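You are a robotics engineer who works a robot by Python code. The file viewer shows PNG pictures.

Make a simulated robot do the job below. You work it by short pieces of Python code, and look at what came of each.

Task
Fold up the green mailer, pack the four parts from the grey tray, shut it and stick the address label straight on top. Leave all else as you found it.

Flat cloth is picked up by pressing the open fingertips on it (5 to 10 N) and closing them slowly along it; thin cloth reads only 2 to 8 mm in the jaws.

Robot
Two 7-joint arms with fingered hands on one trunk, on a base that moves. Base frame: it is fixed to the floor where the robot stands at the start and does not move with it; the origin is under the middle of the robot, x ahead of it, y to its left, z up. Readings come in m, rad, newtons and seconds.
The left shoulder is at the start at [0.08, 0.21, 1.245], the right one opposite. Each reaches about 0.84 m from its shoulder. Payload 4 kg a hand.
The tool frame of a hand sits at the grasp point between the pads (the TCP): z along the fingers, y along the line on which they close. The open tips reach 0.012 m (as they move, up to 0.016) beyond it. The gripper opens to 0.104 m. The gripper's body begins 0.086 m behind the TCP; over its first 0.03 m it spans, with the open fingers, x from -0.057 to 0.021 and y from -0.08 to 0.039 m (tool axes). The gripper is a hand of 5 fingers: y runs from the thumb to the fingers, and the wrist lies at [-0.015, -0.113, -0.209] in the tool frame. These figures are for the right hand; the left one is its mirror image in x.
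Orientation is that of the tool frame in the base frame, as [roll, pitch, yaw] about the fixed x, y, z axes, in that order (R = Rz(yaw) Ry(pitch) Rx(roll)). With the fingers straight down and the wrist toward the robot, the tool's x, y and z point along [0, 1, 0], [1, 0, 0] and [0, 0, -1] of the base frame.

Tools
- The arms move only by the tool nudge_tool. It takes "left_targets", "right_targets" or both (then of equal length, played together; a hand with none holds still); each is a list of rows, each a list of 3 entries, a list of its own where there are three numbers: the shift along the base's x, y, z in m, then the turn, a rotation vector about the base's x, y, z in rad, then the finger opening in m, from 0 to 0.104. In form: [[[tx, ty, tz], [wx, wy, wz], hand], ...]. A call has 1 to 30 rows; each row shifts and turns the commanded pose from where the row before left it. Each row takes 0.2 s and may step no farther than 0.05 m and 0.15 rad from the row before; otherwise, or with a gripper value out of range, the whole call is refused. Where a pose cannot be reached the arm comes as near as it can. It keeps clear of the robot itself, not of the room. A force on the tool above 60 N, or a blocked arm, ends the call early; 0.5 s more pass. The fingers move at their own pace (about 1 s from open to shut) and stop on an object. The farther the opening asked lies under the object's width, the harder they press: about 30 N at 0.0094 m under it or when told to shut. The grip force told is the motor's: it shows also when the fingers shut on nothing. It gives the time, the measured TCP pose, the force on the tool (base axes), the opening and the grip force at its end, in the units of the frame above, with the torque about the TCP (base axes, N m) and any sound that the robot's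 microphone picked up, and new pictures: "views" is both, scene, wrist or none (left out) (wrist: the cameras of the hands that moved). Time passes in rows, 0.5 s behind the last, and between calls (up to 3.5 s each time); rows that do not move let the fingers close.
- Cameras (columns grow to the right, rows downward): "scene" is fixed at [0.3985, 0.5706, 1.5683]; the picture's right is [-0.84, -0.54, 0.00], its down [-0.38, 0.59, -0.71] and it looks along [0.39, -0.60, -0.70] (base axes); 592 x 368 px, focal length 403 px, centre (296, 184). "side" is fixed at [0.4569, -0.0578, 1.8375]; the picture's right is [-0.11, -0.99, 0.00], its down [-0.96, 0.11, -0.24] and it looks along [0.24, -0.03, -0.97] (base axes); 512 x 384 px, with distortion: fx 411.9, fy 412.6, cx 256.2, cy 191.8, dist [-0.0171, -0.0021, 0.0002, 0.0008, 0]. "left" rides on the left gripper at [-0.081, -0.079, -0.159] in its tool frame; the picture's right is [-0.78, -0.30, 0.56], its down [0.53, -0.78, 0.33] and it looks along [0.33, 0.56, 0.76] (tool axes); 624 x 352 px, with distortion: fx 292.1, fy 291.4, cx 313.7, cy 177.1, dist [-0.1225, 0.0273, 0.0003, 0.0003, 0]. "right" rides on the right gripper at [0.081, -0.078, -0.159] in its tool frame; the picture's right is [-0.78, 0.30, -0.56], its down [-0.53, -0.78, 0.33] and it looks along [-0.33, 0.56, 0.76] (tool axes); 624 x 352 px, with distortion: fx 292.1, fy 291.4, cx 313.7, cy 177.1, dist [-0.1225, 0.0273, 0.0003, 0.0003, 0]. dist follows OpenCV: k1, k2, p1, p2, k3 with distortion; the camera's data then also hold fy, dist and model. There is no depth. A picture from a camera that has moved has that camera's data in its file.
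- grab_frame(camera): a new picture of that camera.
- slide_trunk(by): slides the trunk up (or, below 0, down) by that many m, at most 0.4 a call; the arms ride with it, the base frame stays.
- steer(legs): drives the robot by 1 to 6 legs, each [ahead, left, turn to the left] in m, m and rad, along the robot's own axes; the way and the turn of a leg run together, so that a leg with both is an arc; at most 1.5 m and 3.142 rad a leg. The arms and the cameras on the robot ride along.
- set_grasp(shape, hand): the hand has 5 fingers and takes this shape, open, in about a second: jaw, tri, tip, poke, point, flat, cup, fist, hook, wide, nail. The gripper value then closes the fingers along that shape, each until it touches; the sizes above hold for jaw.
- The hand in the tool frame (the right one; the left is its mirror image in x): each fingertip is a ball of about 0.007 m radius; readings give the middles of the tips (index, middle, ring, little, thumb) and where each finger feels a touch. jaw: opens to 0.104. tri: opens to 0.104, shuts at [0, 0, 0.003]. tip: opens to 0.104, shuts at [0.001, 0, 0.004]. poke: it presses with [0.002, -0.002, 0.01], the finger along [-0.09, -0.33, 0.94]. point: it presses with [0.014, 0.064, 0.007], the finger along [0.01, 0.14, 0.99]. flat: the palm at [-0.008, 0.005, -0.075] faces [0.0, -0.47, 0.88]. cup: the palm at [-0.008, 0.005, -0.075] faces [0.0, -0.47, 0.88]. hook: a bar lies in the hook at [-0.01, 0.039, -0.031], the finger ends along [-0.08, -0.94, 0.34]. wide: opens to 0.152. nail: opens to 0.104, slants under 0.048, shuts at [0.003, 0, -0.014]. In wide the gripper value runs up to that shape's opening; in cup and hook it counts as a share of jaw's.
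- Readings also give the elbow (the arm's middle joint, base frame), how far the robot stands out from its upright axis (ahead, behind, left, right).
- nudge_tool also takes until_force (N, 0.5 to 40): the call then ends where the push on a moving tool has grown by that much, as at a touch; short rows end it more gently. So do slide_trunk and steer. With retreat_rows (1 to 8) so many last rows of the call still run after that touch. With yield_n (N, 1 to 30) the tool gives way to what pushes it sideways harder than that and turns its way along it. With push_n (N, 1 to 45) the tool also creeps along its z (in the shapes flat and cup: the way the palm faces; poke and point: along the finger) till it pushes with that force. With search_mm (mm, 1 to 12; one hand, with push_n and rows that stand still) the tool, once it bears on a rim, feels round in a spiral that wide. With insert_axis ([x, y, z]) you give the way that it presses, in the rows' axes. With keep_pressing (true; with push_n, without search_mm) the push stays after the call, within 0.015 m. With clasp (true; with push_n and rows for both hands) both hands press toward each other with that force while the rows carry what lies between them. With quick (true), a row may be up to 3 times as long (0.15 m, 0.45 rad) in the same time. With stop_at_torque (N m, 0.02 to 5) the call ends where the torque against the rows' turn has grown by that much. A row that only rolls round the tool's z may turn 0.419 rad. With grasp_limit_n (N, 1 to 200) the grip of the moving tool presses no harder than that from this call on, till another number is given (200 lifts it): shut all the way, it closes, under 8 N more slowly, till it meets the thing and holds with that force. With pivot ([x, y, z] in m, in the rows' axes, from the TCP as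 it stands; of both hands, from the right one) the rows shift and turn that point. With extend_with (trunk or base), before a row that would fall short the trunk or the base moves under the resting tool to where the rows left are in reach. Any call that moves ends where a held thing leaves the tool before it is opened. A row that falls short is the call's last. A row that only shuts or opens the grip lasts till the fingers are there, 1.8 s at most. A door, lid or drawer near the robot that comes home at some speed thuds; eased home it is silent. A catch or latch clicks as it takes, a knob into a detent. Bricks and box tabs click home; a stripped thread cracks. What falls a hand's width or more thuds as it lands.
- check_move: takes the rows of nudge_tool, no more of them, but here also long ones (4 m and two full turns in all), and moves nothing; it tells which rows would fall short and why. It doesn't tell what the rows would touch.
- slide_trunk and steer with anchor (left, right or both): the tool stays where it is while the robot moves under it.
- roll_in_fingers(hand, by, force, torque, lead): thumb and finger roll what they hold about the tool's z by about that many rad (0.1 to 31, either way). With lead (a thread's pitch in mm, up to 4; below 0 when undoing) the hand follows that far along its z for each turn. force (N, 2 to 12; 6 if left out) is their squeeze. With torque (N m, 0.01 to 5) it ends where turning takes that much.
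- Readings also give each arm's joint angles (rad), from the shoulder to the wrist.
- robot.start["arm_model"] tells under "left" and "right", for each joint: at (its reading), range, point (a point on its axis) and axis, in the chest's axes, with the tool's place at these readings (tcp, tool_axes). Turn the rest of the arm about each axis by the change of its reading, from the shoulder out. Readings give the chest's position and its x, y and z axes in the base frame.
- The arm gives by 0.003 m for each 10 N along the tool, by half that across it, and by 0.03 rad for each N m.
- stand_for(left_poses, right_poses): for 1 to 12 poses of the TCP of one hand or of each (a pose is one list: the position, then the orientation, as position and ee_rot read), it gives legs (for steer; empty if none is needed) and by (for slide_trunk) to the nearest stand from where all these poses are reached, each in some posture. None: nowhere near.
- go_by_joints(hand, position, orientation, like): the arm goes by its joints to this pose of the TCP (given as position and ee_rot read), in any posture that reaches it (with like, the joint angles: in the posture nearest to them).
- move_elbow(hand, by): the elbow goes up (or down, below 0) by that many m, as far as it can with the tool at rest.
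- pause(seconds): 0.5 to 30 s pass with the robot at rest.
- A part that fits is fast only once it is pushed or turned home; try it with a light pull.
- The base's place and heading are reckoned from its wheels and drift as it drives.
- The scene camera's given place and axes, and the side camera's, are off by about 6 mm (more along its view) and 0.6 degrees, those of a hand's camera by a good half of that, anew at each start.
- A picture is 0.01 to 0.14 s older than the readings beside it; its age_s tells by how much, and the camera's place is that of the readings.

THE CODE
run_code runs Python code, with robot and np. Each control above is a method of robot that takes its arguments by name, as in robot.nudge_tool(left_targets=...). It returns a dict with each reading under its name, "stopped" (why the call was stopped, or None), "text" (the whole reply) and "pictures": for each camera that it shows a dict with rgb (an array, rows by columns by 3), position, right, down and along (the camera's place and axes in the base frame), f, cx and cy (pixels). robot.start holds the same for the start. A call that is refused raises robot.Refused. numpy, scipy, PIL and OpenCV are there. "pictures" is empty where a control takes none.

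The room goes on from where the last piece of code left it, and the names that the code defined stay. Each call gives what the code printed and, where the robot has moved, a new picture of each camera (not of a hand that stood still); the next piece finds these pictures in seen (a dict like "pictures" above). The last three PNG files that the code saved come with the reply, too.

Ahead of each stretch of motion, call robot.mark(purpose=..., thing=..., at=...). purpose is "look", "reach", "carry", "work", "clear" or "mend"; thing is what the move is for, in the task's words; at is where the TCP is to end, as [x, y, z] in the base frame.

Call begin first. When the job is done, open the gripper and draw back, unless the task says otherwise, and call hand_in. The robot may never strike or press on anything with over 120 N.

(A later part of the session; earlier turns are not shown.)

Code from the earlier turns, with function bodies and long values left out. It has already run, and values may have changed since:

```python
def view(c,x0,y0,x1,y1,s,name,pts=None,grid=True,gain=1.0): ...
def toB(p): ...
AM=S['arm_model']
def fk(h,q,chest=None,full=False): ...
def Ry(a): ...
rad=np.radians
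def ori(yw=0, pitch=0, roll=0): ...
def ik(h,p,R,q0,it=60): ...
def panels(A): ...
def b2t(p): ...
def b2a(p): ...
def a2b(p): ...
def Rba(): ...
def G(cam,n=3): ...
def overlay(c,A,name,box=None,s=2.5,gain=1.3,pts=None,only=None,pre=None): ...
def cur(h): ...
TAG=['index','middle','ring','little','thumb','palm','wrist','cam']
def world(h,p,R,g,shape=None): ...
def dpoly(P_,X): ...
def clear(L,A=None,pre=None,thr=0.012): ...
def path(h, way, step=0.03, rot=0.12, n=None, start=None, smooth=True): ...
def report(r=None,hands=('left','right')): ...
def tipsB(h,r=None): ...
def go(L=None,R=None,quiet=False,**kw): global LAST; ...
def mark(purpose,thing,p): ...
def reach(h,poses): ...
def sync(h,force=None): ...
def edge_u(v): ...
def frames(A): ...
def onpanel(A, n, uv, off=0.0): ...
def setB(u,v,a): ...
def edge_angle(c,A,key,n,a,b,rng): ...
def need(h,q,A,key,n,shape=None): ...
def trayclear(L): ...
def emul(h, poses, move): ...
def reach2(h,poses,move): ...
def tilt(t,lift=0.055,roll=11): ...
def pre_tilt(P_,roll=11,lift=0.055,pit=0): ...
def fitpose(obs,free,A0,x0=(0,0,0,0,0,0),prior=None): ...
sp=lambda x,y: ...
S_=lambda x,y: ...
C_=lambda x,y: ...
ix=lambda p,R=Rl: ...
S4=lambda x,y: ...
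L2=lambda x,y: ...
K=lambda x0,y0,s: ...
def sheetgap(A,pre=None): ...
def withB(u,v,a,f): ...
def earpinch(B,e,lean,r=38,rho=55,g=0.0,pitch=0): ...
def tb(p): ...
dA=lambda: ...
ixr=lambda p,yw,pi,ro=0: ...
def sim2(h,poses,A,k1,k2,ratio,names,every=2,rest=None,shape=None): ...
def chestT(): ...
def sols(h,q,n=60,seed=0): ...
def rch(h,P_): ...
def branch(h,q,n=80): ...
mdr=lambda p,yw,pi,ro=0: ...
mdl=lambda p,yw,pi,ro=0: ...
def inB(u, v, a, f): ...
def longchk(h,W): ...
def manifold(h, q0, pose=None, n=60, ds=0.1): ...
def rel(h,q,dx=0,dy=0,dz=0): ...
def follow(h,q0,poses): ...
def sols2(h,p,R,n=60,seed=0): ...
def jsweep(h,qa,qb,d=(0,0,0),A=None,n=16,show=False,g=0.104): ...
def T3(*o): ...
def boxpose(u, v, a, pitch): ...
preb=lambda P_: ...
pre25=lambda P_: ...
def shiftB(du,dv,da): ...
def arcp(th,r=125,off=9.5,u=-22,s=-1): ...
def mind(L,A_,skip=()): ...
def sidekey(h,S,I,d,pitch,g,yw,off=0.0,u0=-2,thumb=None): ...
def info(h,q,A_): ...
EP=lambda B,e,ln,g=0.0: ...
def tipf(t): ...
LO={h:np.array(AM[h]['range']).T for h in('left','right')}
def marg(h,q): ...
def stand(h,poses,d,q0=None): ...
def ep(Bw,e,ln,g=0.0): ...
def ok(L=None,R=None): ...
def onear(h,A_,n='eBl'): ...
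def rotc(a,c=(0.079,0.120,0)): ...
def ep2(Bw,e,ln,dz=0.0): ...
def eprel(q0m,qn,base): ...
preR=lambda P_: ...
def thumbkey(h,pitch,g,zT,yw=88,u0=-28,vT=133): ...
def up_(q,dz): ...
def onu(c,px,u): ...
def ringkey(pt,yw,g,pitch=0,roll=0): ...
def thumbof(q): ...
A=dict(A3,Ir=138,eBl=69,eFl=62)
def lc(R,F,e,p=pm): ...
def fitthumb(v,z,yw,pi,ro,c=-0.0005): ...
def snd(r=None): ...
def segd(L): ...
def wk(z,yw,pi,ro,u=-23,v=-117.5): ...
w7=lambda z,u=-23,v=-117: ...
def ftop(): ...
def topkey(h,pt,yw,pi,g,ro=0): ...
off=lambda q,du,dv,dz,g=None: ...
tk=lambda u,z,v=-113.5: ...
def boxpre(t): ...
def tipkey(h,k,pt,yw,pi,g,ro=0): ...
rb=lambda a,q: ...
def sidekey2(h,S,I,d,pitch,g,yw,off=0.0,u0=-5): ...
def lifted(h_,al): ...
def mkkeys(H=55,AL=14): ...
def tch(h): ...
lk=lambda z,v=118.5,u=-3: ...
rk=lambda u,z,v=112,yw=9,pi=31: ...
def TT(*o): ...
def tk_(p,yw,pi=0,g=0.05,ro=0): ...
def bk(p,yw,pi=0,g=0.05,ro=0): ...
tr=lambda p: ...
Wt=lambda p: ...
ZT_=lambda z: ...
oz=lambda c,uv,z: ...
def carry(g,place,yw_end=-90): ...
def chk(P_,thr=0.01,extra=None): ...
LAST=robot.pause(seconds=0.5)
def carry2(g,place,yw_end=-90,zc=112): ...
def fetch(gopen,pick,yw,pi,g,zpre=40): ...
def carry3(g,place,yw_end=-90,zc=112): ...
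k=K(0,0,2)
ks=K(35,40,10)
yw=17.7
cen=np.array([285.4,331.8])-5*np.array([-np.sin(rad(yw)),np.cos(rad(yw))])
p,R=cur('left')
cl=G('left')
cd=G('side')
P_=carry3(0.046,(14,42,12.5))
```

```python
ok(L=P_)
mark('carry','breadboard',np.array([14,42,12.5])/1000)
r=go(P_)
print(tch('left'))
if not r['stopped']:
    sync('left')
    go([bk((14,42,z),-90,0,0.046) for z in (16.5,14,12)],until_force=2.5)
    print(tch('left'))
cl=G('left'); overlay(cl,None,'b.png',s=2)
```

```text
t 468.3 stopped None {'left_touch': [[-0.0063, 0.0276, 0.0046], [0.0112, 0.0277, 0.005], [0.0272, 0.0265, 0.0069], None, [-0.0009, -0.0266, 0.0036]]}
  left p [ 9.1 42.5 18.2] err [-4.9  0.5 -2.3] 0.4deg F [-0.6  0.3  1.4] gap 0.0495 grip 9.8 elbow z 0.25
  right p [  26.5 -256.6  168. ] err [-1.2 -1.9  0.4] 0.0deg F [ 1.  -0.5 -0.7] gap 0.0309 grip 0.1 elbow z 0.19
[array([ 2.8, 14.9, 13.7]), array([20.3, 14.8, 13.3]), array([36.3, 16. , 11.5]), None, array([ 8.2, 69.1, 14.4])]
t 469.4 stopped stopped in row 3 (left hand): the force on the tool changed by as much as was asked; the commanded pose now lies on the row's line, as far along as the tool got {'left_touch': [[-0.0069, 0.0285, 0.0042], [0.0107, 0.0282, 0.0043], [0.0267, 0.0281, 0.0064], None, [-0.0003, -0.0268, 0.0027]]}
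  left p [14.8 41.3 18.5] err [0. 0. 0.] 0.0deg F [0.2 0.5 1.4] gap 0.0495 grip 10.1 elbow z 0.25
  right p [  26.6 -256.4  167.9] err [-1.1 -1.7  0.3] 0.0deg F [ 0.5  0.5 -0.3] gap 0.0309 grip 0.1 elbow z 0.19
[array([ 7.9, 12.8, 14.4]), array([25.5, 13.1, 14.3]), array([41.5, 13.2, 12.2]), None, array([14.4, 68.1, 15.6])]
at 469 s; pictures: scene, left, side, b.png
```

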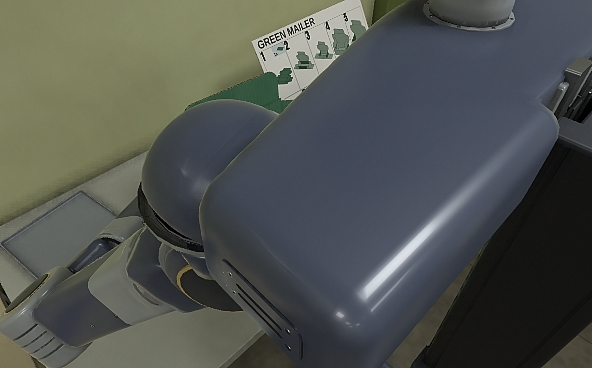

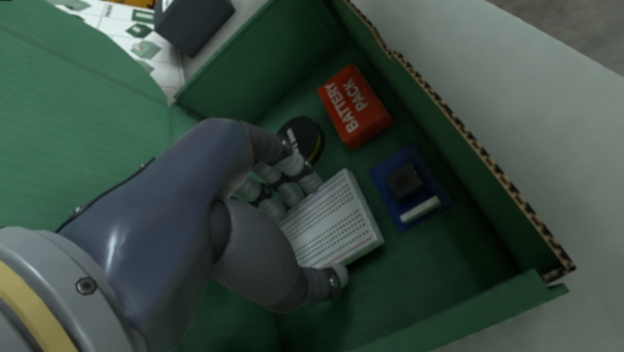

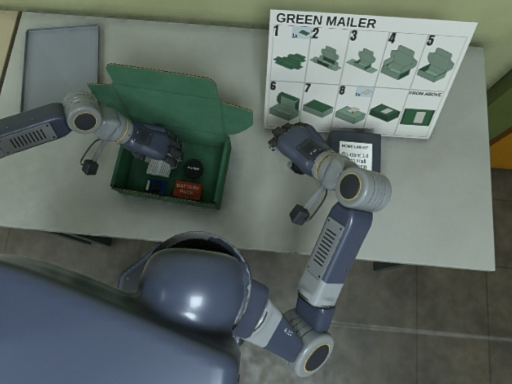

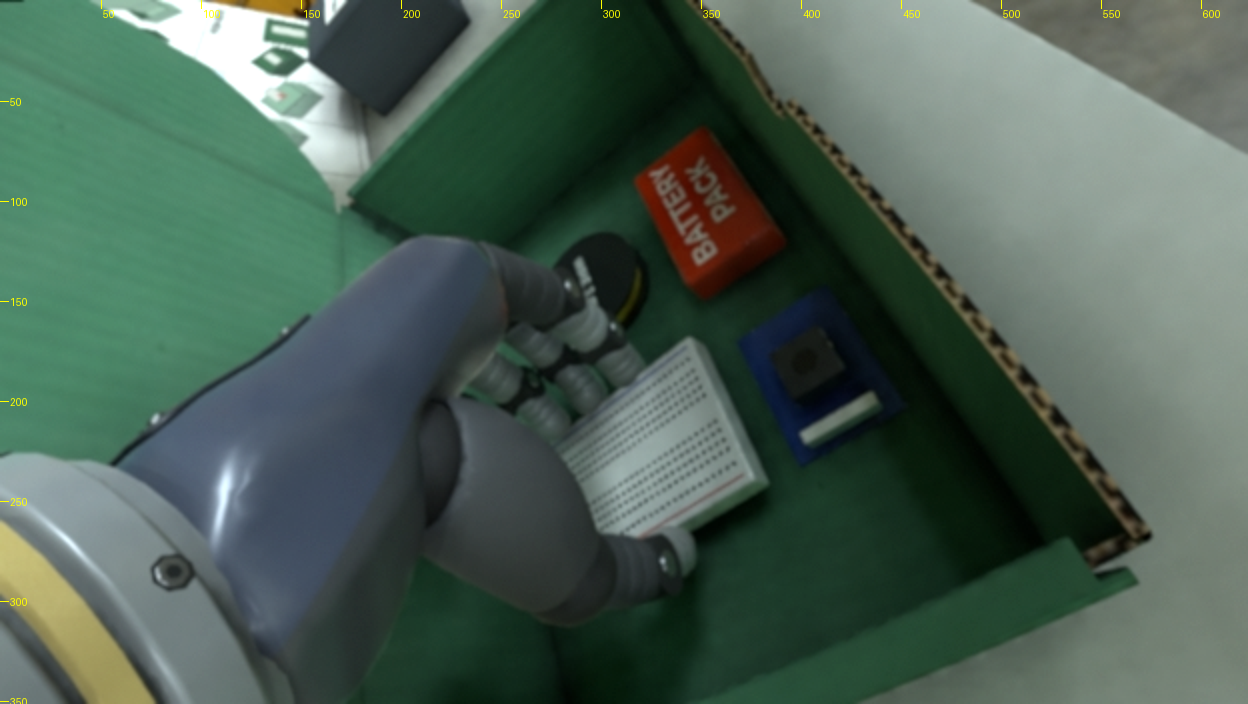

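```python
for h in('left','right'): print(np.round(AM[h]['range'],2).tolist(), np.round(LAST[h+'_joint angles'],2))
print([k for k in LAST.keys()])
c,Rc_=chestT(); print(c,Rc_, a2b(c))
print(LAST['text'])
```

```text
[[-1.87, 1.87], [-1.15, 2.16], [-2.57, 2.57], [0.03, 2.57], [-2.86, 2.86], [-2.01, 2.01], [-3.0, 3.0]] [ 0.62  0.9  -1.74  1.57  1.33 -0.92 -0.77]
[[-1.87, 1.87], [-1.15, 2.16], [-2.57, 2.57], [0.03, 2.57], [-2.86, 2.86], [-2.01, 2.01], [-3.0, 3.0]] [-1.24 -0.64  1.84  1.96  1.46 -1.53 -0.92]
['stopped', 'text', 'clock', 'left_position', 'left_ee_rot', 'left_contact_force', 'left_torque', 'left_finger_gap', 'left_finger_force', 'left_shape', 'left_fingertips', 'left_touch', 'left_joint angles', 'left_elbow', 'right_position', 'right_ee_rot', 'right_contact_force', 'right_torque', 'right_finger_gap', 'right_finger_force', 'right_shape', 'right_fingertips', 'right_joint angles', 'right_elbow', "left joints allow a turn about the tool's z of", 'trunk travel left (down, up)', 'robot x, y, heading', 'stands out', 'chest position', 'chest axes', 'stopped in row 3 (left hand)', 'pictures']
[0.4408 0.2466 1.2918] [[ 0.979   0.2038  0.0015]
 [-0.2038  0.979  -0.0008]
 [-0.0017  0.0005  1.    ]] [-0.3574  0.0288  0.4391]
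clock: 469.4
left_position: [0.8017, 0.1549, 0.8712]
left_ee_rot: [3.137, 0.001, -0.281]
left_contact_force: [0.3, 0.4, 1.4]
left_torque: [-0.07, -0.07, 0.01]
left_finger_gap: 0.0495
left_finger_force: 10.1
left_shape: jaw
left_fingertips: [[-0.0069, 0.0325, 0.0039], [0.0114, 0.0335, 0.0037], [0.0283, 0.029, 0.0004], [0.0427, 0.0301, -0.0126], [0.0003, -0.0315, 0.0035]]
left_touch: [[-0.0069, 0.0285, 0.0042], [0.0107, 0.0282, 0.0043], [0.0267, 0.0281, 0.0064], -, [-0.0003, -0.0268, 0.0027]]
left_joint angles: [0.625, 0.902, -1.742, 1.573, 1.332, -0.92, -0.771]
left_elbow: [0.7697, 0.5513, 1.1059]
right_position: [0.7301, -0.1343, 1.0206]
right_ee_rot: [2.897, 0.006, 2.148]
right_contact_force: [0.6, 0.3, -0.3]
right_torque: [-0.03, 0.02, 0.01]
right_finger_gap: 0.0309
right_finger_force: 0.1
right_shape: jaw
right_fingertips: [[0.0063, 0.0209, 0.0047], [-0.0115, 0.0226, 0.0042], [-0.0286, 0.0216, -0.0001], [-0.0427, 0.0237, -0.0113], [0.0001, -0.0232, 0.0025]]
right_joint angles: [-1.236, -0.641, 1.845, 1.957, 1.459, -1.531, -0.922]
right_elbow: [0.3686, -0.1149, 1.046]
left joints allow a turn about the tool's z of: [2.618, -2.443]
trunk travel left (down, up): [-0.666, 0.174]
robot x, y, heading: [0.4375, 0.246, -0.209]
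stands out: [0.45, 0.27, 0.434, 0.493]
chest position: [0.4408, 0.2466, 1.2918]
chest axes: [[0.979, -0.2038, -0.0017], [0.2038, 0.979, 0.0005], [0.0015, -0.0008, 1.0]]
stopped in row 3 (left hand): the force on the tool changed by as much as was asked; the commanded pose now lies on the row's line, as far along as the tool got
at 469 s; pictures: none, as the robot has not moved
```

```python
L0=A['L']
def AA(**k):
    a=dict(A); 
    if 'D' in k: d=k.pop('D'); a['Dl']=a['Dr']=d
    a.update(k); return a
def cornerkey(h,D,Lb,hq,a,yw,ro,g,f=1.0,pi=0,off=0.0085):
    s=1 if h=='left' else -1
    pt=onpanel(AA(D=D,L=Lb),'D'+h[0],((154+hq)/1000,s*(111+a)/1000),off)
    R=Ry(-rad((Lb-L0)*f))@ori(-s*yw,pi,-s*ro)
    return (pt-R@np.array([0,-0.008-g/2,0.003]),R,g)
def dists(h,q,A_,names):
    L=world(h,*q); P=panels(A_); out={}
    for n in names:
        d=dpoly(P[n],L[:,:3])-L[:,3]
        # skip the spheres of the fingertips that are meant to touch
        o={}
        for t in range(8):
            m=L[:,4]==t; o[TAG[t]]=d[m].min()*1000
        out[n]=' '.join('%s %.0f'%(k,v) for k,v in sorted(o.items(),key=lambda x:x[1])[:3])
    return out
from scipy.optimize import brentq
def lidgap(h,q,A_):
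    L=world(h,*q); m=L[:,4]<4; M=frames(A_)['L']; X=(L[m,:3]-M[:3,3])@M[:3,:3]
    ins=np.abs(X[:,1])<0.111+0.004
    return ((-X[ins,2]-0.0025)-L[m,3][ins]).min() if ins.any() else 0.05
for ro in (30,45,60,75):
  for yw in (25,35,45):
    hq,a=88,48
    try: g=brentq(lambda g:lidgap('right',cornerkey('right',100,L0,hq,a,yw,ro,g),AA(D=100)),0.02,0.104)
    except Exception as e: print(ro,yw,'x'); continue
    q=cornerkey('right',100,L0,hq,a,yw,ro,g); L=world('right',*q)
    ix=L[0,:3]; tb_=L[L[:,4]==4][4:]; P=panels(AA(D=100))
    print(ro,yw,'g %.3f'%g,'index',np.round(ix*1000),'thumb shaft %.0f'%((dpoly(P['Dr'],tb_[:,:3])-tb_[:,3]).min()*1000),dists('right',q,AA(D=100),['L','T']))
    q0=cornerkey('right',0,L0,hq,a,yw,ro,g); L=world('right',*q0); P=panels(AA(D=0)); tb_=L[L[:,4]==4][4:]
    print('     flat: shaft %.0f'%((dpoly(P['Dr'],tb_[:,:3])-tb_[:,3]).min()*1000),dists('right',q0,AA(D=0),['Dr']),clear(L,None,thr=0.04))
```

```text
30 25 g 0.054 index [106. -78. 169.] thumb shaft 10 {'L': 'index 5 palm 9 middle 12', 'T': 'palm 3 index 3 middle 20'}
     flat: shaft 0 {'Dr': 'thumb 0 palm 55 wrist 61'} {'sheet': 'little 16'}
30 35 g 0.059 index [104. -65. 169.] thumb shaft 9 {'L': 'index 2 palm 8 middle 12', 'T': 'palm -4 index 3 middle 17'}
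     flat: shaft 3 {'Dr': 'thumb 1 palm 58 index 61'} {'sheet': 'little 21'}
30 45 g 0.072 index [104. -46. 169.] thumb shaft 0 {'L': 'index 2 thumb 3 palm 10', 'T': 'palm -9 index 4 thumb 5'}
     flat: shaft 6 {'Dr': 'thumb 1 palm 62 index 63'} {'sheet': 'palm 24'}
45 25 g 0.051 index [104. -80. 170.] thumb shaft 14 {'L': 'index 2 middle 9 ring 16', 'T': 'index 16 palm 21 thumb 34'}
     flat: shaft 2 {'Dr': 'thumb 1 palm 58 index 61'} {'sheet': 'little 9'}
45 35 g 0.059 index [104. -66. 170.] thumb shaft 12 {'L': 'index 2 middle 11 palm 14', 'T': 'index 15 palm 15 thumb 23'}
     flat: shaft 5 {'Dr': 'thumb 1 index 61 palm 63'} {'sheet': 'little 10'}
45 45 g 0.072 index [104. -47. 170.] thumb shaft 5 {'L': 'index 3 thumb 4 palm 12', 'T': 'thumb 10 palm 11 index 17'}
     flat: shaft 9 {'Dr': 'thumb 1 index 63 palm 69'} {'sheet': 'palm 7'}
60 25 g 0.051 index [104. -81. 171.] thumb shaft 17 {'L': 'index 2 middle 8 ring 14', 'T': 'index 30 palm 38 thumb 45'}
     flat: shaft 4 {'Dr': 'thumb 1 index 61 palm 65'} {'sheet': 'little 4'}
60 35 g 0.058 index [104. -67. 171.] thumb shaft 14 {'L': 'index 2 middle 9 ring 17', 'T': 'index 28 palm 31 thumb 35'}
     flat: shaft 8 {'Dr': 'thumb 1 index 61 middle 68'} {'sheet': 'palm 0'}
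60 45 g 0.071 index [104. -49. 171.] thumb shaft 11 {'L': 'index 2 middle 10 thumb 11', 'T': 'thumb 23 palm 28 index 30'}
     flat: shaft 12 {'Dr': 'thumb 1 index 63 middle 69'} {'sheet': 'palm -6'}
75 25 g 0.050 index [104. -82. 172.] thumb shaft 19 {'L': 'index 2 middle 6 ring 12', 'T': 'index 42 palm 54 thumb 58'}
     flat: shaft 5 {'Dr': 'thumb 1 index 61 middle 65'} {'sheet': 'little 1'}
75 35 g 0.058 index [104. -68. 172.] thumb shaft 16 {'L': 'index 2 middle 7 ring 14', 'T': 'index 41 palm 48 thumb 48'}
     flat: shaft 9 {'Dr': 'thumb 1 index 61 middle 65'} {'sheet': 'palm -8'}
75 45 g 0.070 index [104. -50. 172.] thumb shaft 12 {'L': 'index 2 middle 8 ring 15', 'T': 'thumb 38 index 43 palm 45'}
     flat: shaft 14 {'Dr': 'thumb 1 index 62 middle 67'} {'sheet': 'palm -13'}
at 469 s; pictures: none, as the robot has not moved
```

```python
def bkeys(h,hq=88,a=48,ro=48,yw=30,gE=0.054,f=0.8,Ls=(10,20,30,40)):
    ks=[]
    for D,g,y,aa in [(-12,0.02,yw,a+4),(0,0.02,yw,a+4),(20,0.024,yw,a+4),(40,0.032,yw,a+3),(60,0.042,yw,a+2),(80,0.05,yw,a),(100,gE,yw,a)]:
        ks.append((cornerkey(h,D,L0,hq,aa,y,ro,g),AA(D=D)))
    for Lb in Ls: ks.append((cornerkey(h,100,Lb,hq,a,yw,ro,gE,f),AA(D=100,L=Lb)))
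    return ks
for q,A_ in bkeys('right'):
    print(round(A_['Dr']),round(A_['L']),np.round(q[0]*1000),clear(world('right',*q),A_,thr=0.03),'%.0f'%(lidgap('right',q,A_)*1000))
KR=[k[0] for k in bkeys('right')]; KL=[k[0] for k in bkeys('left')]
for d in [(0,0,0),(-0.1,0,0),(-0.15,0,0),(-0.15,-0.05,0),(-0.2,-0.05,0),(-0.15,-0.05,0.08)]:
    print(d,'R',stand('right',KR[::2],d)[0],'\n    L',stand('left',KL[::2],d)[0])
```

```text
-12 -3 [ 132. -153.  160.] {'sheet': 'little 12', 'Dr': 'thumb -4'} 50
0 -3 [ 121. -156.  162.] {'sheet': 'little 22', 'Dr': 'thumb -1'} 50
20 -3 [ 104. -155.  164.] {'L': 'index 30', 'Dr': 'thumb 1'} 50
40 -3 [  91. -146.  166.] {'L': 'index 15', 'Dr': 'thumb 2'} 50
60 -3 [  83. -132.  167.] {'L': 'index 2', 'Dr': 'index 2'} -0
80 -3 [  79. -114.  168.] {'L': 'index 2', 'T': 'index 26', 'Dr': 'thumb 3'} -1
100 -3 [ 78. -96. 169.] {'L': 'index 2', 'T': 'index 17', 'Dr': 'thumb 3'} -0
100 10 [ 57. -96. 163.] {'L': 'index 3', 'T': 'index 20', 'Dr': 'thumb 3'} 0
100 20 [ 42. -96. 156.] {'L': 'index 3', 'T': 'index 23', 'Dr': 'thumb 3'} 0
100 30 [ 29. -96. 147.] {'L': 'index 3', 'T': 'index 25', 'Dr': 'thumb 3'} 0
100 40 [ 18. -96. 135.] {'L': 'index 3', 'T': 'index 28', 'Dr': 'thumb 3'} 1
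(0, 0, 0) R [(np.float64(-0.009), 0), (np.float64(0.06), 1), (np.float64(0.11), 1), (np.float64(0.08), 1), (np.float64(0.47), 1), (np.float64(0.64), 4)] 
    L [(np.float64(0.91), 6), (np.float64(0.9), 1), (np.float64(0.87), 1), (np.float64(0.93), 1), (np.float64(0.71), 1), (np.float64(0.65), 6)]
(-0.1, 0, 0) R [(np.float64(-0.088), 0), (np.float64(-0.066), 0), (np.float64(-0.055), 0), (np.float64(-0.062), 0), (np.float64(-0.003), 0), (np.float64(0.24), 1)] 
    L [(np.float64(0.48), 4), (np.float64(0.66), 4), (np.float64(0.83), 4), (np.float64(0.89), 4), (np.float64(1.02), 1), (np.float64(0.93), 1)]
(-0.15, 0, 0) R [(np.float64(-0.128), 0), (np.float64(-0.106), 0), (np.float64(-0.094), 0), (np.float64(-0.101), 0), (np.float64(-0.076), 0), (np.float64(0.0), 1)] 
    L [(np.float64(-0.07), 4), (np.float64(0.28), 4), (np.float64(0.51), 4), (np.float64(0.59), 4), (np.float64(0.97), 4), (np.float64(1.07), 1)]
(-0.15, -0.05, 0) R [(np.float64(-0.138), 0), (np.float64(-0.116), 0), (np.float64(-0.107), 0), (np.float64(-0.117), 0), (np.float64(-0.142), 0), (np.float64(-0.043), 0)] 
    L [(np.float64(-0.003), 0), (np.float64(0.18), 4), (np.float64(0.45), 4), (np.float64(0.56), 4), (np.float64(0.94), 4), (np.float64(0.96), 6)]
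(-0.2, -0.05, 0) R [(np.float64(-0.179), 0), (np.float64(-0.156), 0), (np.float64(-0.147), 0), (np.float64(-0.156), 0), (np.float64(-0.219), 0), (np.float64(-0.137), 0)] 
    L [(np.float64(-0.04), 0), (np.float64(-0.02), 0), (np.float64(-0.15), 4), (np.float64(0.1), 4), (np.float64(0.67), 4), (np.float64(0.87), 4)]
(-0.15, -0.05, 0.08) R [(np.float64(-0.25), 0), (np.float64(-0.228), 0), (np.float64(-0.173), 0), (np.float64(-0.185), 0), (np.float64(-0.103), 0), (np.float64(-0.044), 0)] 
    L [(np.float64(-0.022), 0), (np.float64(-0.003), 0), (np.float64(0.2), 4), (np.float64(0.34), 4), (np.float64(0.75), 4), (np.float64(0.88), 4)]
at 469 s; pictures: none, as the robot has not moved
```

```python
qL=np.array(LAST['left_joint angles']); qR=np.array(LAST['right_joint angles'])
print(fk('left',qL)[0],fk('right',qL)[0])
for h in ('left','right'):
    print(np.round(AM[h]['point'],3).tolist()); print(np.round(AM[h]['axis'],2).tolist(), np.round(AM[h]['at'],2))
M=manifold('right',qR,n=60,ds=0.15)
for q,e in M[::3]: print(np.round(q,2),np.round(e,3))
print(LO)
```

```text
[ 0.3704 -0.0166 -0.4183] [ 0.3705  0.0159 -0.4181]
[[0.077, 0.209, 0.07], [0.077, 0.209, 0.0], [0.111, 0.228, -0.081], [0.171, 0.267, -0.279], [0.199, 0.264, -0.185], [0.293, 0.268, -0.005], [0.336, 0.268, -0.06]]
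[[-0.0, -0.0, 1.0], [0.48, -0.87, 0.0], [-0.37, -0.21, 0.91], [0.26, -0.96, -0.11], [-0.46, -0.02, -0.89], [0.02, -1.0, 0.01], [-0.6, 0.0, 0.8]] [ 0.51  0.44 -0.27  2.25  0.27 -2.01 -0.02]
[[0.077, -0.211, 0.07], [0.077, -0.211, 0.0], [0.11, -0.198, -0.083], [0.168, -0.174, -0.284], [0.216, -0.167, -0.199], [0.348, -0.142, -0.046], [0.391, -0.142, -0.102]]
[[0.0, 0.0, -1.0], [0.35, -0.94, 0.0], [0.36, 0.13, -0.92], [0.24, -0.97, -0.05], [0.65, 0.12, 0.75], [0.1, -0.99, 0.07], [0.6, 0.0, -0.8]] [-0.36  0.39  0.12  2.03 -0.19 -1.78  0.13]
[-1.18 -1.15  1.46  1.96  1.82 -1.03 -0.96] [-0.044 -0.457 -0.122]
[-1.18 -0.89  1.63  1.96  1.63 -1.28 -0.92] [-0.03  -0.417 -0.191]
[-1.24 -0.64  1.84  1.96  1.46 -1.53 -0.92] [ 0.002 -0.37  -0.244]
[-1.39 -0.45  2.12  1.96  1.32 -1.73 -0.96] [ 0.04  -0.327 -0.274]
[-1.63 -0.34  2.44  1.96  1.21 -1.87 -1.  ] [ 0.07  -0.298 -0.287]
{'left': array([[-1.8675, -1.1519, -2.5656,  0.0349, -2.8623, -2.0071, -3.002 ],
       [ 1.8675,  2.1642,  2.5656,  2.5656,  2.8623,  2.0071,  3.002 ]]), 'right': array([[-1.8675, -1.1519, -2.5656,  0.0349, -2.8623, -2.0071, -3.002 ],
       [ 1.8675,  2.1642,  2.5656,  2.5656,  2.8623,  2.0071,  3.002 ]])}
at 469 s; pictures: none, as the robot has not moved
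```

```python
def tuckpt(Lb,T,s,v,off,B=None):
    A_=AA(L=Lb,T=T,D=88); 
    if B is not None: A_['B']=B
    return onpanel(A_,'T',((308+s)/1000,v/1000),off),A_
def tuckpinch(Lb,T,s,v,pi,yw=0,g=0.0):
    pt,A_=tuckpt(Lb,T,s,v,-0.0012); R=ori(yw,pi)
    return (pt-R@[0,0,0.0035],R,g),A_
def tuckpush(Lb,T,s,v,pi,g,yw=0,B=None,ro=0):
    pt,A_=tuckpt(Lb,T,s,v,0.007,B); R=ori(yw,pi,ro)
    return (pt-R@[-0.002,0.007+g/2,0.004],R,g),A_
TK=[tuckpinch(36,0,52,-10,40),tuckpinch(36,35,52,-10,68),tuckpinch(36,70,52,-10,90),tuckpush(45,85,50,-10,80,0.06),tuckpush(60,105,50,-10,65,0.06,B=90),tuckpush(68,103,50,-10,65,0.06,B=90)]
for q,A_ in TK: print(np.round(q[0]*1000),clear(world('right',*q),A_,thr=0.02))
BK=[(np.array([0.098,0.02,0.055]),Ry(rad(12))@ori(-90,20),0.07)]
print(clear(world('left',*BK[0]),AA(L=36,D=88),thr=0.03))
LB=[tk_((22,-421,73),0,62,0.0),tk_((-20,-421,120),0,62,0.0),bk((-42,0,100),0,55,0.0)]
qN=np.array([0.9,0.7,-1.5,1.8,1.2,-1.0,-0.5])
for d in [(0,0,0),(-0.08,-0.05,0),(-0.12,0,0),(-0.12,-0.06,0),(-0.15,-0.06,0),(-0.15,-0.06,-0.06),(-0.2,-0.06,-0.06)]:
    f=lambda o:' '.join('%.2f/%d'%tuple(x) for x in o[0])
    o=stand('right',KR[::2],d,qN); print(d,'R flap',f(o)); o2=stand('right',[k[0] for k in TK],d,o[1]); print('    tuck',f(o2),np.round(o2[1],2)); print('    label',f(stand('right',LB,d,o2[1])))
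    o=stand('left',KL[::2],d); print('    L flap',f(o),' back',f(stand('left',BK,d,o[1])))
```

```text
[-27. -10. 251.] {'T': 'thumb -2'}
[-49. -10. 225.] {'T': 'thumb -2'}
[-52. -10. 193.] {'T': 'thumb -2'}
[-72.  -8. 131.] {'F': 'thumb 10', 'T': 'middle 2'}
[-94.  -8.  72.] {'F': 'thumb 19', 'T': 'index 2'}
[-99.  -8.  51.] {'table': 'thumb 8', 'F': 'index 4', 'T': 'index 3'}
{'B': 'thumb 5', 'L': 'index 5'}
(0, 0, 0) R flap 0.66/6 0.58/1 0.54/1 0.58/6 0.39/6 0.38/6
    tuck 0.17/4 0.54/4 0.41/5 0.43/6 0.54/6 0.52/5 [-0.37 -0.58 -0.65  1.39 -2.34 -1.46  2.25]
    label -0.04/0 -0.07/0 0.66/2
    L flap 0.91/6 0.90/1 0.87/1 0.93/1 0.71/1 0.65/6  back 0.78/4
(-0.08, -0.05, 0) R flap 0.82/4 0.86/6 0.86/1 0.90/1 0.76/1 0.68/6
    tuck 0.40/4 0.69/4 0.54/6 0.56/6 0.68/6 0.64/5 [-0.19 -0.34 -0.81  1.3  -2.22 -1.34  2.14]
    label -0.01/0 -0.02/0 0.89/2
    L flap 0.55/4 0.72/4 0.84/6 0.89/5 0.88/1 0.74/6  back 0.29/4
(-0.12, 0, 0) R flap 0.47/4 0.65/4 0.81/6 0.89/6 0.81/6 0.74/6
    tuck 0.35/4 0.49/2 0.84/6 0.80/6 0.79/2 0.80/2 [-0.43 -0.36 -0.44  1.38  0.92  1.2  -0.91]
    label 0.74/1 0.86/2 0.65/2
    L flap 0.31/4 0.53/4 0.71/4 0.78/4 1.08/1 1.00/6  back -0.01/0
(-0.12, -0.06, 0) R flap 0.61/4 0.78/4 0.93/4 0.97/5 0.90/1 0.84/6
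    tuck 0.50/4 0.75/4 0.55/5 0.62/5 0.73/5 0.70/6 [-0.18 -0.22 -0.84  1.26 -2.13 -1.31  2.11]
    label -0.00/0 -0.01/0 0.98/6
    L flap 0.19/4 0.43/4 0.64/4 0.74/4 0.96/1 0.87/6  back -0.00/0
(-0.15, -0.06, 0) R flap 0.40/4 0.60/4 0.77/4 0.83/4 0.97/6 0.95/6
    tuck 0.57/4 0.80/4 0.50/5 0.66/5 0.78/5 0.75/5 [-0.08 -0.16 -0.88  1.24 -2.12 -1.25  2.12]
    label -0.10/0 -0.01/0 1.02/6
    L flap -0.00/0 0.15/4 0.43/4 0.54/4 0.93/4 0.93/1  back -0.03/0
(-0.15, -0.06, -0.06) R flap 0.50/4 0.69/4 0.85/4 0.91/4 0.96/1 0.90/4
    tuck 0.51/4 0.65/4 0.55/5 0.73/5 0.85/5 0.83/5 [-0.31 -0.2  -0.69  1.48 -2.04 -1.18  1.93]
    label 0.00/2 -0.01/0 0.87/4
    L flap -0.05/4 0.29/4 0.53/4 0.63/4 0.96/6 0.94/6  back -0.01/0
(-0.2, -0.06, -0.06) R flap -0.01/4 0.32/4 0.54/4 0.60/4 1.01/4 1.03/1
    tuck 0.64/4 0.75/4 0.66/5 0.67/5 0.93/6 0.89/6 [-0.45 -0.07 -0.5   1.42 -1.96 -1.11  1.93]
    label 0.00/7 0.00/2 0.97/4
    L flap -0.03/0 -0.01/0 0.04/4 0.22/4 0.76/4 0.98/4  back -0.05/0
at 469 s; pictures: none, as the robot has not moved
```

```python
def shifted(P_,d):
    c,Rc_=chestT(); dv=Rba().T@(Rc_@np.array(d)); return [(q[0]-dv,q[1],q[2]) for q in P_]
D_=(-0.12,0,0)
pre=(KR[0][0]+[-0.0,-0.05,0.0],KR[0][1],0.02)
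P_=path('right',shifted([pre,KR[0]]+KR[2:],D_),step=0.05,rot=0.15)
print(len(P_)); print(reach('right',P_))
```

```text
14
['right hand would fall short: row 4, 5, 6, 7 (row 4: joint 1, 2 at its end (1 is at the shoulder); short by 0.01 m and 0.035 rad; another posture of the arm reaches the last pose; with extend_with the robot looks for a place from which the rows are in reach)']
at 469 s; pictures: scene, side
```

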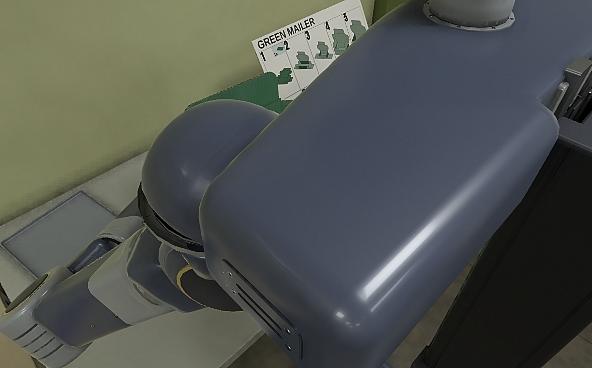

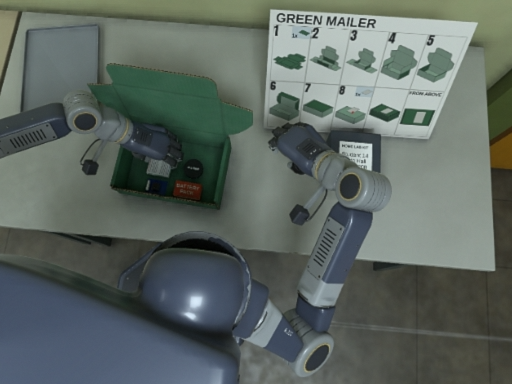

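```python
def qfor(h,pose_,d,q0):
    c,Rc_=chestT(); p=Rc_.T@(b2a(pose_[0])-c)-np.array(d); R=Rc_.T@Rba()@pose_[1]
    q,e,_=ik(h,p,R,q0,200)
    return manifold(h,q,(p,R),n=25,ds=0.15) if e<2e-3 else []
for tgtp in [(0,-260,260),(60,-240,260),(-60,-270,230)]:
    tg=(np.array(tgtp)/1000,KR[0][1],0.02)
    M=qfor('right',tg,D_,qN); print(tgtp,len(M))
    for q,e in M[::4]: print('  ',np.round(q,2),np.round(e,2),round(marg('right',q)[0],2),jsweep('right',qR,q,D_,A,g=0.03))
```

```text
(0, -260, 260) 18
   [ 1.32  1.65 -1.86  1.25  2.79 -1.23 -0.59] [ 0.13 -0.5   0.03] 0.07 (np.float64(0.391), np.float64(0.125), '')
   [ 1.35  1.42 -1.54  1.25  2.41 -1.35 -0.38] [ 0.12 -0.5  -0.05] 0.45 (np.float64(0.325), np.float64(0.119), '')
   [ 1.3   1.18 -1.2   1.25  2.06 -1.54 -0.23] [ 0.13 -0.48 -0.12] 0.47 (np.float64(0.258), np.float64(0.109), '')
   [ 1.16  0.99 -0.81  1.25  1.75 -1.76 -0.16] [ 0.16 -0.44 -0.18] 0.25 (np.float64(0.21), np.float64(0.1), '')
   [ 0.95  0.87 -0.4   1.25  1.46 -1.96 -0.15] [ 0.2  -0.39 -0.21] 0.04 (np.float64(0.189), np.float64(0.089), 'F ring 29')
(60, -240, 260) 20
   [ 1.11  1.63 -1.87  1.04  2.82 -1.25 -0.57] [ 0.19 -0.49  0.02] 0.04 (np.float64(0.402), np.float64(0.122), 'T ring 9')
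   [ 1.14  1.43 -1.53  1.04  2.42 -1.35 -0.39] [ 0.18 -0.49 -0.04] 0.44 (np.float64(0.337), np.float64(0.113), 'T little 21')
   [ 1.09  1.23 -1.16  1.04  2.05 -1.5  -0.27] [ 0.19 -0.47 -0.11] 0.5 (np.float64(0.273), np.float64(0.103), 'T little 6')
   [ 0.97  1.07 -0.76  1.04  1.7  -1.69 -0.21] [ 0.21 -0.43 -0.16] 0.32 (np.float64(0.227), np.float64(0.091), 'T little -7')
   [ 0.78  0.97 -0.34  1.04  1.38 -1.88 -0.21] [ 0.24 -0.38 -0.18] 0.13 (np.float64(0.206), np.float64(0.079), 'T little -6')
(-60, -270, 230) 18
   [ 1.48  1.66 -1.98  1.43  2.83 -1.17 -0.72] [ 0.09 -0.51  0.04] 0.03 (np.float64(0.405), np.float64(0.127), '')
   [ 1.55  1.42 -1.69  1.43  2.46 -1.3  -0.48] [ 0.06 -0.51 -0.04] 0.32 (np.float64(0.34), np.float64(0.124), '')
   [ 1.54  1.15 -1.37  1.43  2.12 -1.5  -0.31] [ 0.07 -0.48 -0.12] 0.33 (np.float64(0.269), np.float64(0.113), '')
   [ 1.43  0.91 -1.01  1.43  1.82 -1.74 -0.21] [ 0.09 -0.44 -0.19] 0.27 (np.float64(0.208), np.float64(0.105), '')
   [ 1.21  0.75 -0.6   1.43  1.56 -1.96 -0.18] [ 0.13 -0.39 -0.23] 0.05 (np.float64(0.177), np.float64(0.094), '')
at 469 s; pictures: none, as the robot has not moved
```

```python
def tryp(way,d=D_,h='right',step=0.06,rot=0.2):
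    P_=path(h,shifted(way,d),step=step,rot=rot); return len(P_),reach(h,P_)[0][:150]
end=[(KR[0][0]+[-0.01,-0.03,0.09],KR[0][1],0.02),KR[0],KR[3],KR[6],KR[-1]]
for name,way in {
 'a':[bk((-60,-230,230),10,45,0.02),bk((60,-230,260),10,45,0.02)],
 'b':[bk((-60,-200,260),0,30,0.02),bk((80,-210,280),0,30,0.02)],
 'c':[bk((-40,-190,260),20,60,0.02),bk((100,-200,290),20,55,0.02)],
 'd':[bk((-20,-200,250),30,20,0.02),bk((100,-190,280),30,20,0.02)],
 'e':[bk((-20,-200,250),45,35,0.02),bk((100,-190,280),45,30,0.02)],
 }.items():
    print(name,tryp(way+end))
for d in [(-0.08,0.04,-0.08),(-0.08,0.08,-0.12),(-0.05,0,-0.1),(-0.1,0.05,-0.15)]:
    f=lambda o:' '.join('%.2f/%d'%tuple(x) for x in o[0])
    print(d,f(stand('right',KR[::2],d)),'| L',f(stand('left',KL[::2],d)))
```

```text
a (20, 'every row is in reach')
b (20, 'every row is in reach')
c (21, 'every row is in reach')
d (16, 'right hand would fall short: row 5, 6, 7, 8, 9, 10, 11, 12, 13, 14, 15 (row 5: joint 1, 2 at its end (1 is at the shoulder); short by 0.021 m and 0.07')
e (16, 'right hand would fall short: row 5, 6, 7, 8, 9, 10, 11, 12, 13, 14, 15 (row 5: joint 1, 2 at its end (1 is at the shoulder); short by 0.006 m and 0.03')
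(-0.08, 0.04, -0.08) -0.07/0 -0.05/0 -0.04/0 -0.04/0 0.08/1 0.30/1 | L 0.76/4 0.87/6 0.93/6 0.98/2 0.91/4 0.75/4
(-0.08, 0.08, -0.12) -0.07/0 -0.06/0 -0.04/0 -0.04/0 0.06/1 0.26/1 | L 0.79/4 0.89/6 0.91/2 0.95/2 0.89/4 0.71/4
(-0.05, 0, -0.1) -0.05/0 -0.03/0 -0.02/0 -0.03/0 0.11/2 0.37/1 | L 0.80/6 0.81/6 0.87/6 0.95/6 0.78/4 0.62/4
(-0.1, 0.05, -0.15) -0.10/0 -0.08/0 -0.07/0 -0.07/0 -0.01/0 0.15/1 | L 0.67/4 0.80/6 0.83/2 0.87/6 0.96/4 0.75/4
at 469 s; pictures: scene, side
```

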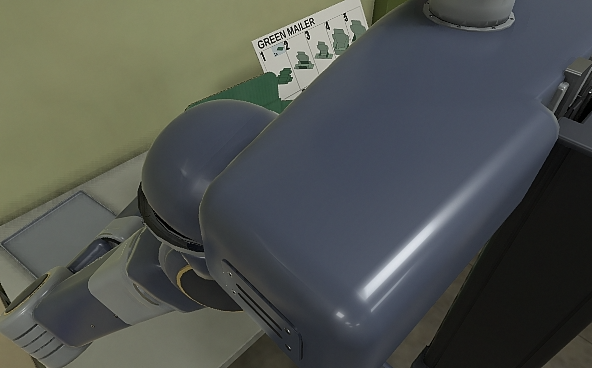

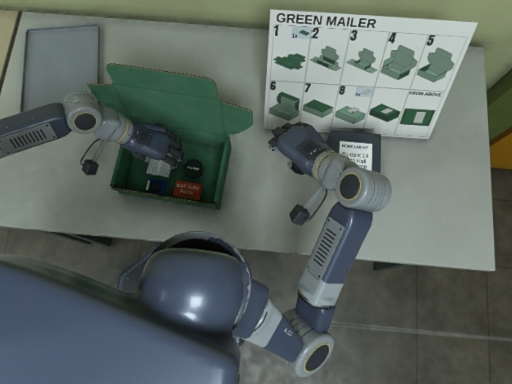

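```python
def tuckpinch(Lb,T,s,v,pi,ro=0,g=0.0,B=None):
    pt,A_=tuckpt(Lb,T,s,v,-0.0012,B); R=ori(0,pi,ro)
    return (pt-R@[0,0,0.0035],R,g),A_
for yw,ro,g,vi in [(40,48,0.085,60),(50,48,0.095,45),(50,35,0.095,45),(60,40,0.104,30)]:
    q=tipkey('left',0,(92,vi,55),-yw,0,g,-ro); L=world('left',*q)
    print(yw,ro,np.round(q[0]*1000),'thumb',np.round(L[L[:,4]==4][0,:3]*1000),clear(L,AA(L=36,D=88),thr=0.015),[stand('left',[q],d)[0] for d in [(-0.08,0,0),(-0.12,0,0),(-0.12,0,-0.06)]])
wa=[bk((-60,-230,230),10,45,0.02),bk((60,-230,260),10,45,0.02)]
for v in (45,0):
  for ro in (0,15,30):
    TK=[tuckpinch(36,0,52,v,40,ro),tuckpinch(36,35,52,v,68,ro),tuckpinch(36,70,52,v,90,ro),tuckpush(45,85,50,v,80,0.06,ro=ro/2),tuckpush(60,105,50,v,65,0.06,B=90),tuckpush(68,103,50,v,65,0.06,B=90)]
    for d in [(-0.08,0,0),(-0.12,0,0)]:
        print(v,ro,d,tryp([wa[0]]+[k[0] for k in TK],d,step=0.07,rot=0.25))
```

```text
40 48 [59. 97. 53.] thumb [ 18. 129.  52.] {'B': 'index 4', 'L': 'index 10', 'eBl': 'thumb 1', 'Sl': 'thumb -2', 'Pl': 'thumb 6', 'Il': 'thumb 3'} [[(np.float64(0.63), 4)], [(np.float64(0.36), 4)], [(np.float64(0.56), 4)]]
50 48 [62. 91. 53.] thumb [ 25. 134.  52.] {'B': 'index 4', 'L': 'index 10', 'eBl': 'thumb 6', 'Sl': 'thumb 3', 'Pl': 'thumb 6', 'Il': 'thumb 8'} [[(np.float64(0.38), 4)], [(np.float64(-0.06), 4)], [(np.float64(0.27), 4)]]
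50 35 [62. 91. 55.] thumb [ 25. 134.  53.] {'B': 'index 4', 'L': 'thumb 7', 'eBl': 'thumb 6', 'Dl': 'thumb 8', 'Sl': 'thumb 3', 'Pl': 'thumb 3', 'Il': 'thumb 8'} [[(np.float64(0.68), 4)], [(np.float64(0.41), 4)], [(np.float64(0.58), 4)]]
60 40 [69. 85. 54.] thumb [ 37. 137.  53.] {'B': 'index 4', 'L': 'index 9', 'eBl': 'thumb 7', 'Dl': 'thumb 9', 'Sl': 'thumb 4', 'Pl': 'thumb 2', 'Il': 'thumb 8'} [[(np.float64(0.31), 4)], [(np.float64(-0.003), 0)], [(np.float64(0.13), 4)]]
45 0 (-0.08, 0, 0) (16, "right hand would fall short: row 5, 6, 7, 8 (row 5: the arm would meet the robot's body; short by 0.01 m and 0.0 rad; another posture of the arm reach")
45 0 (-0.12, 0, 0) (16, 'every row is in reach')
45 15 (-0.08, 0, 0) (16, 'every row is in reach')
45 15 (-0.12, 0, 0) (16, 'every row is in reach')
45 30 (-0.08, 0, 0) (16, 'every row is in reach')
45 30 (-0.12, 0, 0) (16, 'every row is in reach')
0 0 (-0.08, 0, 0) (15, "right hand would fall short: row 5, 6, 7 (row 5: the arm would meet the robot's body; short by 0.023 m and 0.017 rad; another posture of the arm reach")
0 0 (-0.12, 0, 0) (15, 'every row is in reach')
0 15 (-0.08, 0, 0) (15, 'every row is in reach')
0 15 (-0.12, 0, 0) (15, 'every row is in reach')
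0 30 (-0.08, 0, 0) (16, 'every row is in reach')
0 30 (-0.12, 0, 0) (16, 'every row is in reach')
at 469 s; pictures: scene, side
```

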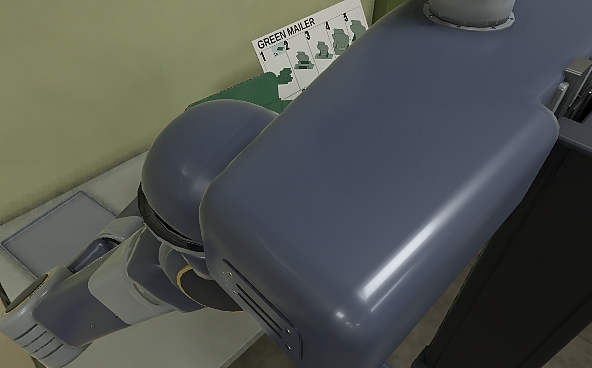

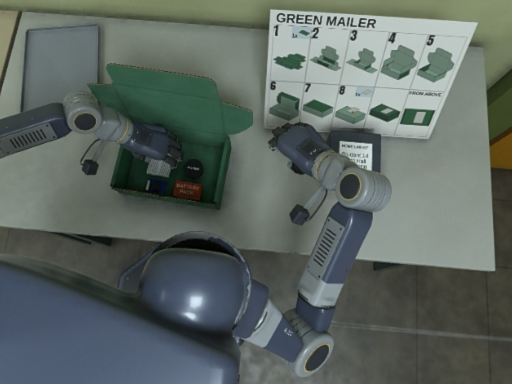

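```python
p,R=cur('left')
P_=[(p+[0,0,-0.0035],R,0.046),(p+[0,0,-0.0045],R,0.046),(p+[0,0,-0.004],R,0.068),(p+[0,0,-0.002],R,0.068)]
P_+=path('left',[(p+[0,0.001,0.04],R,0.068),(p+[-0.002,0.012,0.092],R,0.066),bk((10,95,125),-84,0,0.05)],step=0.036,start=P_[-1])
chk(P_); ok(L=P_)
mark('clear','breadboard',P_[-1][0])
r=go(P_)
cd=G('side'); view(cd,90,50,270,220,5,'a.png')
```

```text
8 ['every row is in reach'] middle-index 251
t 472.2 stopped None {}
  left p [ 12.1  95.2 123.3] err [ 2.1  0.2 -1.7] 0.5deg F [-0.   0.4 -0.5] gap 0.0541 grip 3.5 elbow z 0.30
  right p [  27.2 -255.9  168.5] err [-0.5 -1.2  0.9] 0.0deg F [0.8 0.2 0.7] gap 0.0309 grip 0.1 elbow z 0.19
at 472 s; pictures: scene, left, side, a.png
```

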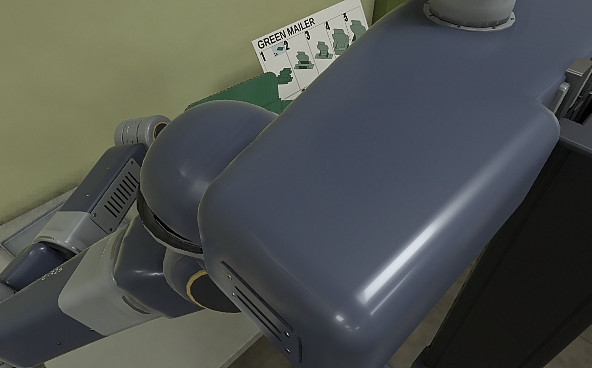

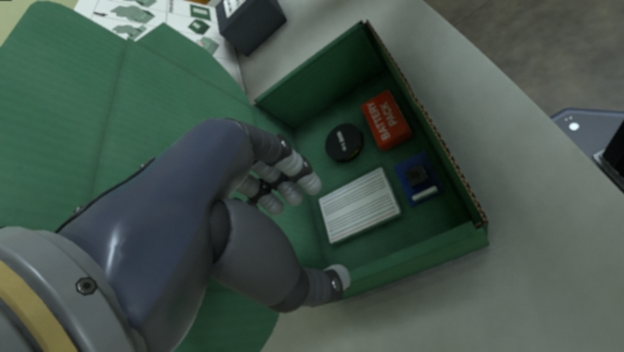

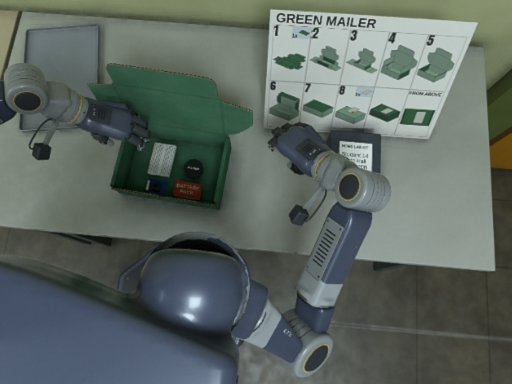

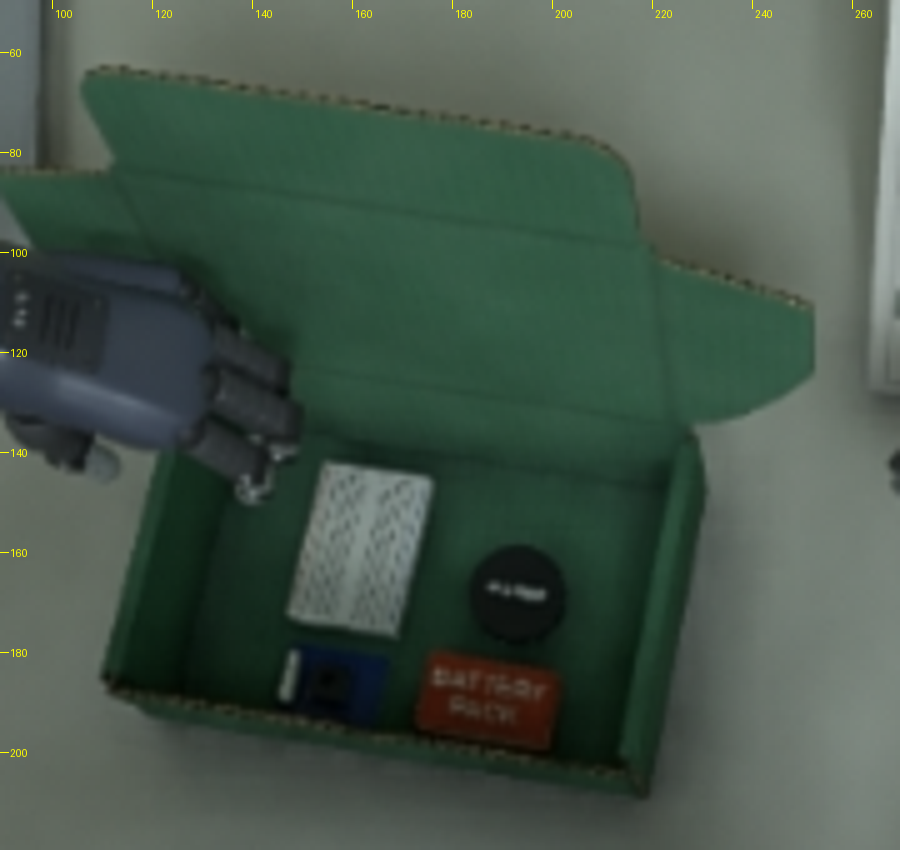

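```python
mark('reach','dust flaps of the mailer',cur('left')[0]+[-0.12,-0.009,0])
LAST=robot.steer(legs=[[-0.12,0,0]])
sync('left',[0,0,0]); sync('right',[0,0,0]); report(); print(LAST['robot x, y, heading'])
cl=G('left'); cr=G('right'); cs=G('scene'); cd=G('side')
overlay(cl,A,'a.png',s=2); overlay(cr,A,'b.png',s=2); overlay(cs,A,'c.png',box=(100,60,400,320),s=3.5)
```

```text
t 474.0 stopped None {}
  left p [-108.7   84.7  122.4] err [0. 0. 0.] 0.0deg F [ 0.1 -0.2 -0.3] gap 0.0501 grip 0.0 elbow z 0.30
  right p [ -96.6 -265.3  168.2] err [0. 0. 0.] 0.0deg F [-0.5 -1.   0.1] gap 0.0309 grip 0.1 elbow z 0.20
[0.3192, 0.2722, -0.206]
at 474 s; pictures: scene, right, left, side, a.png, b.png, c.png
```

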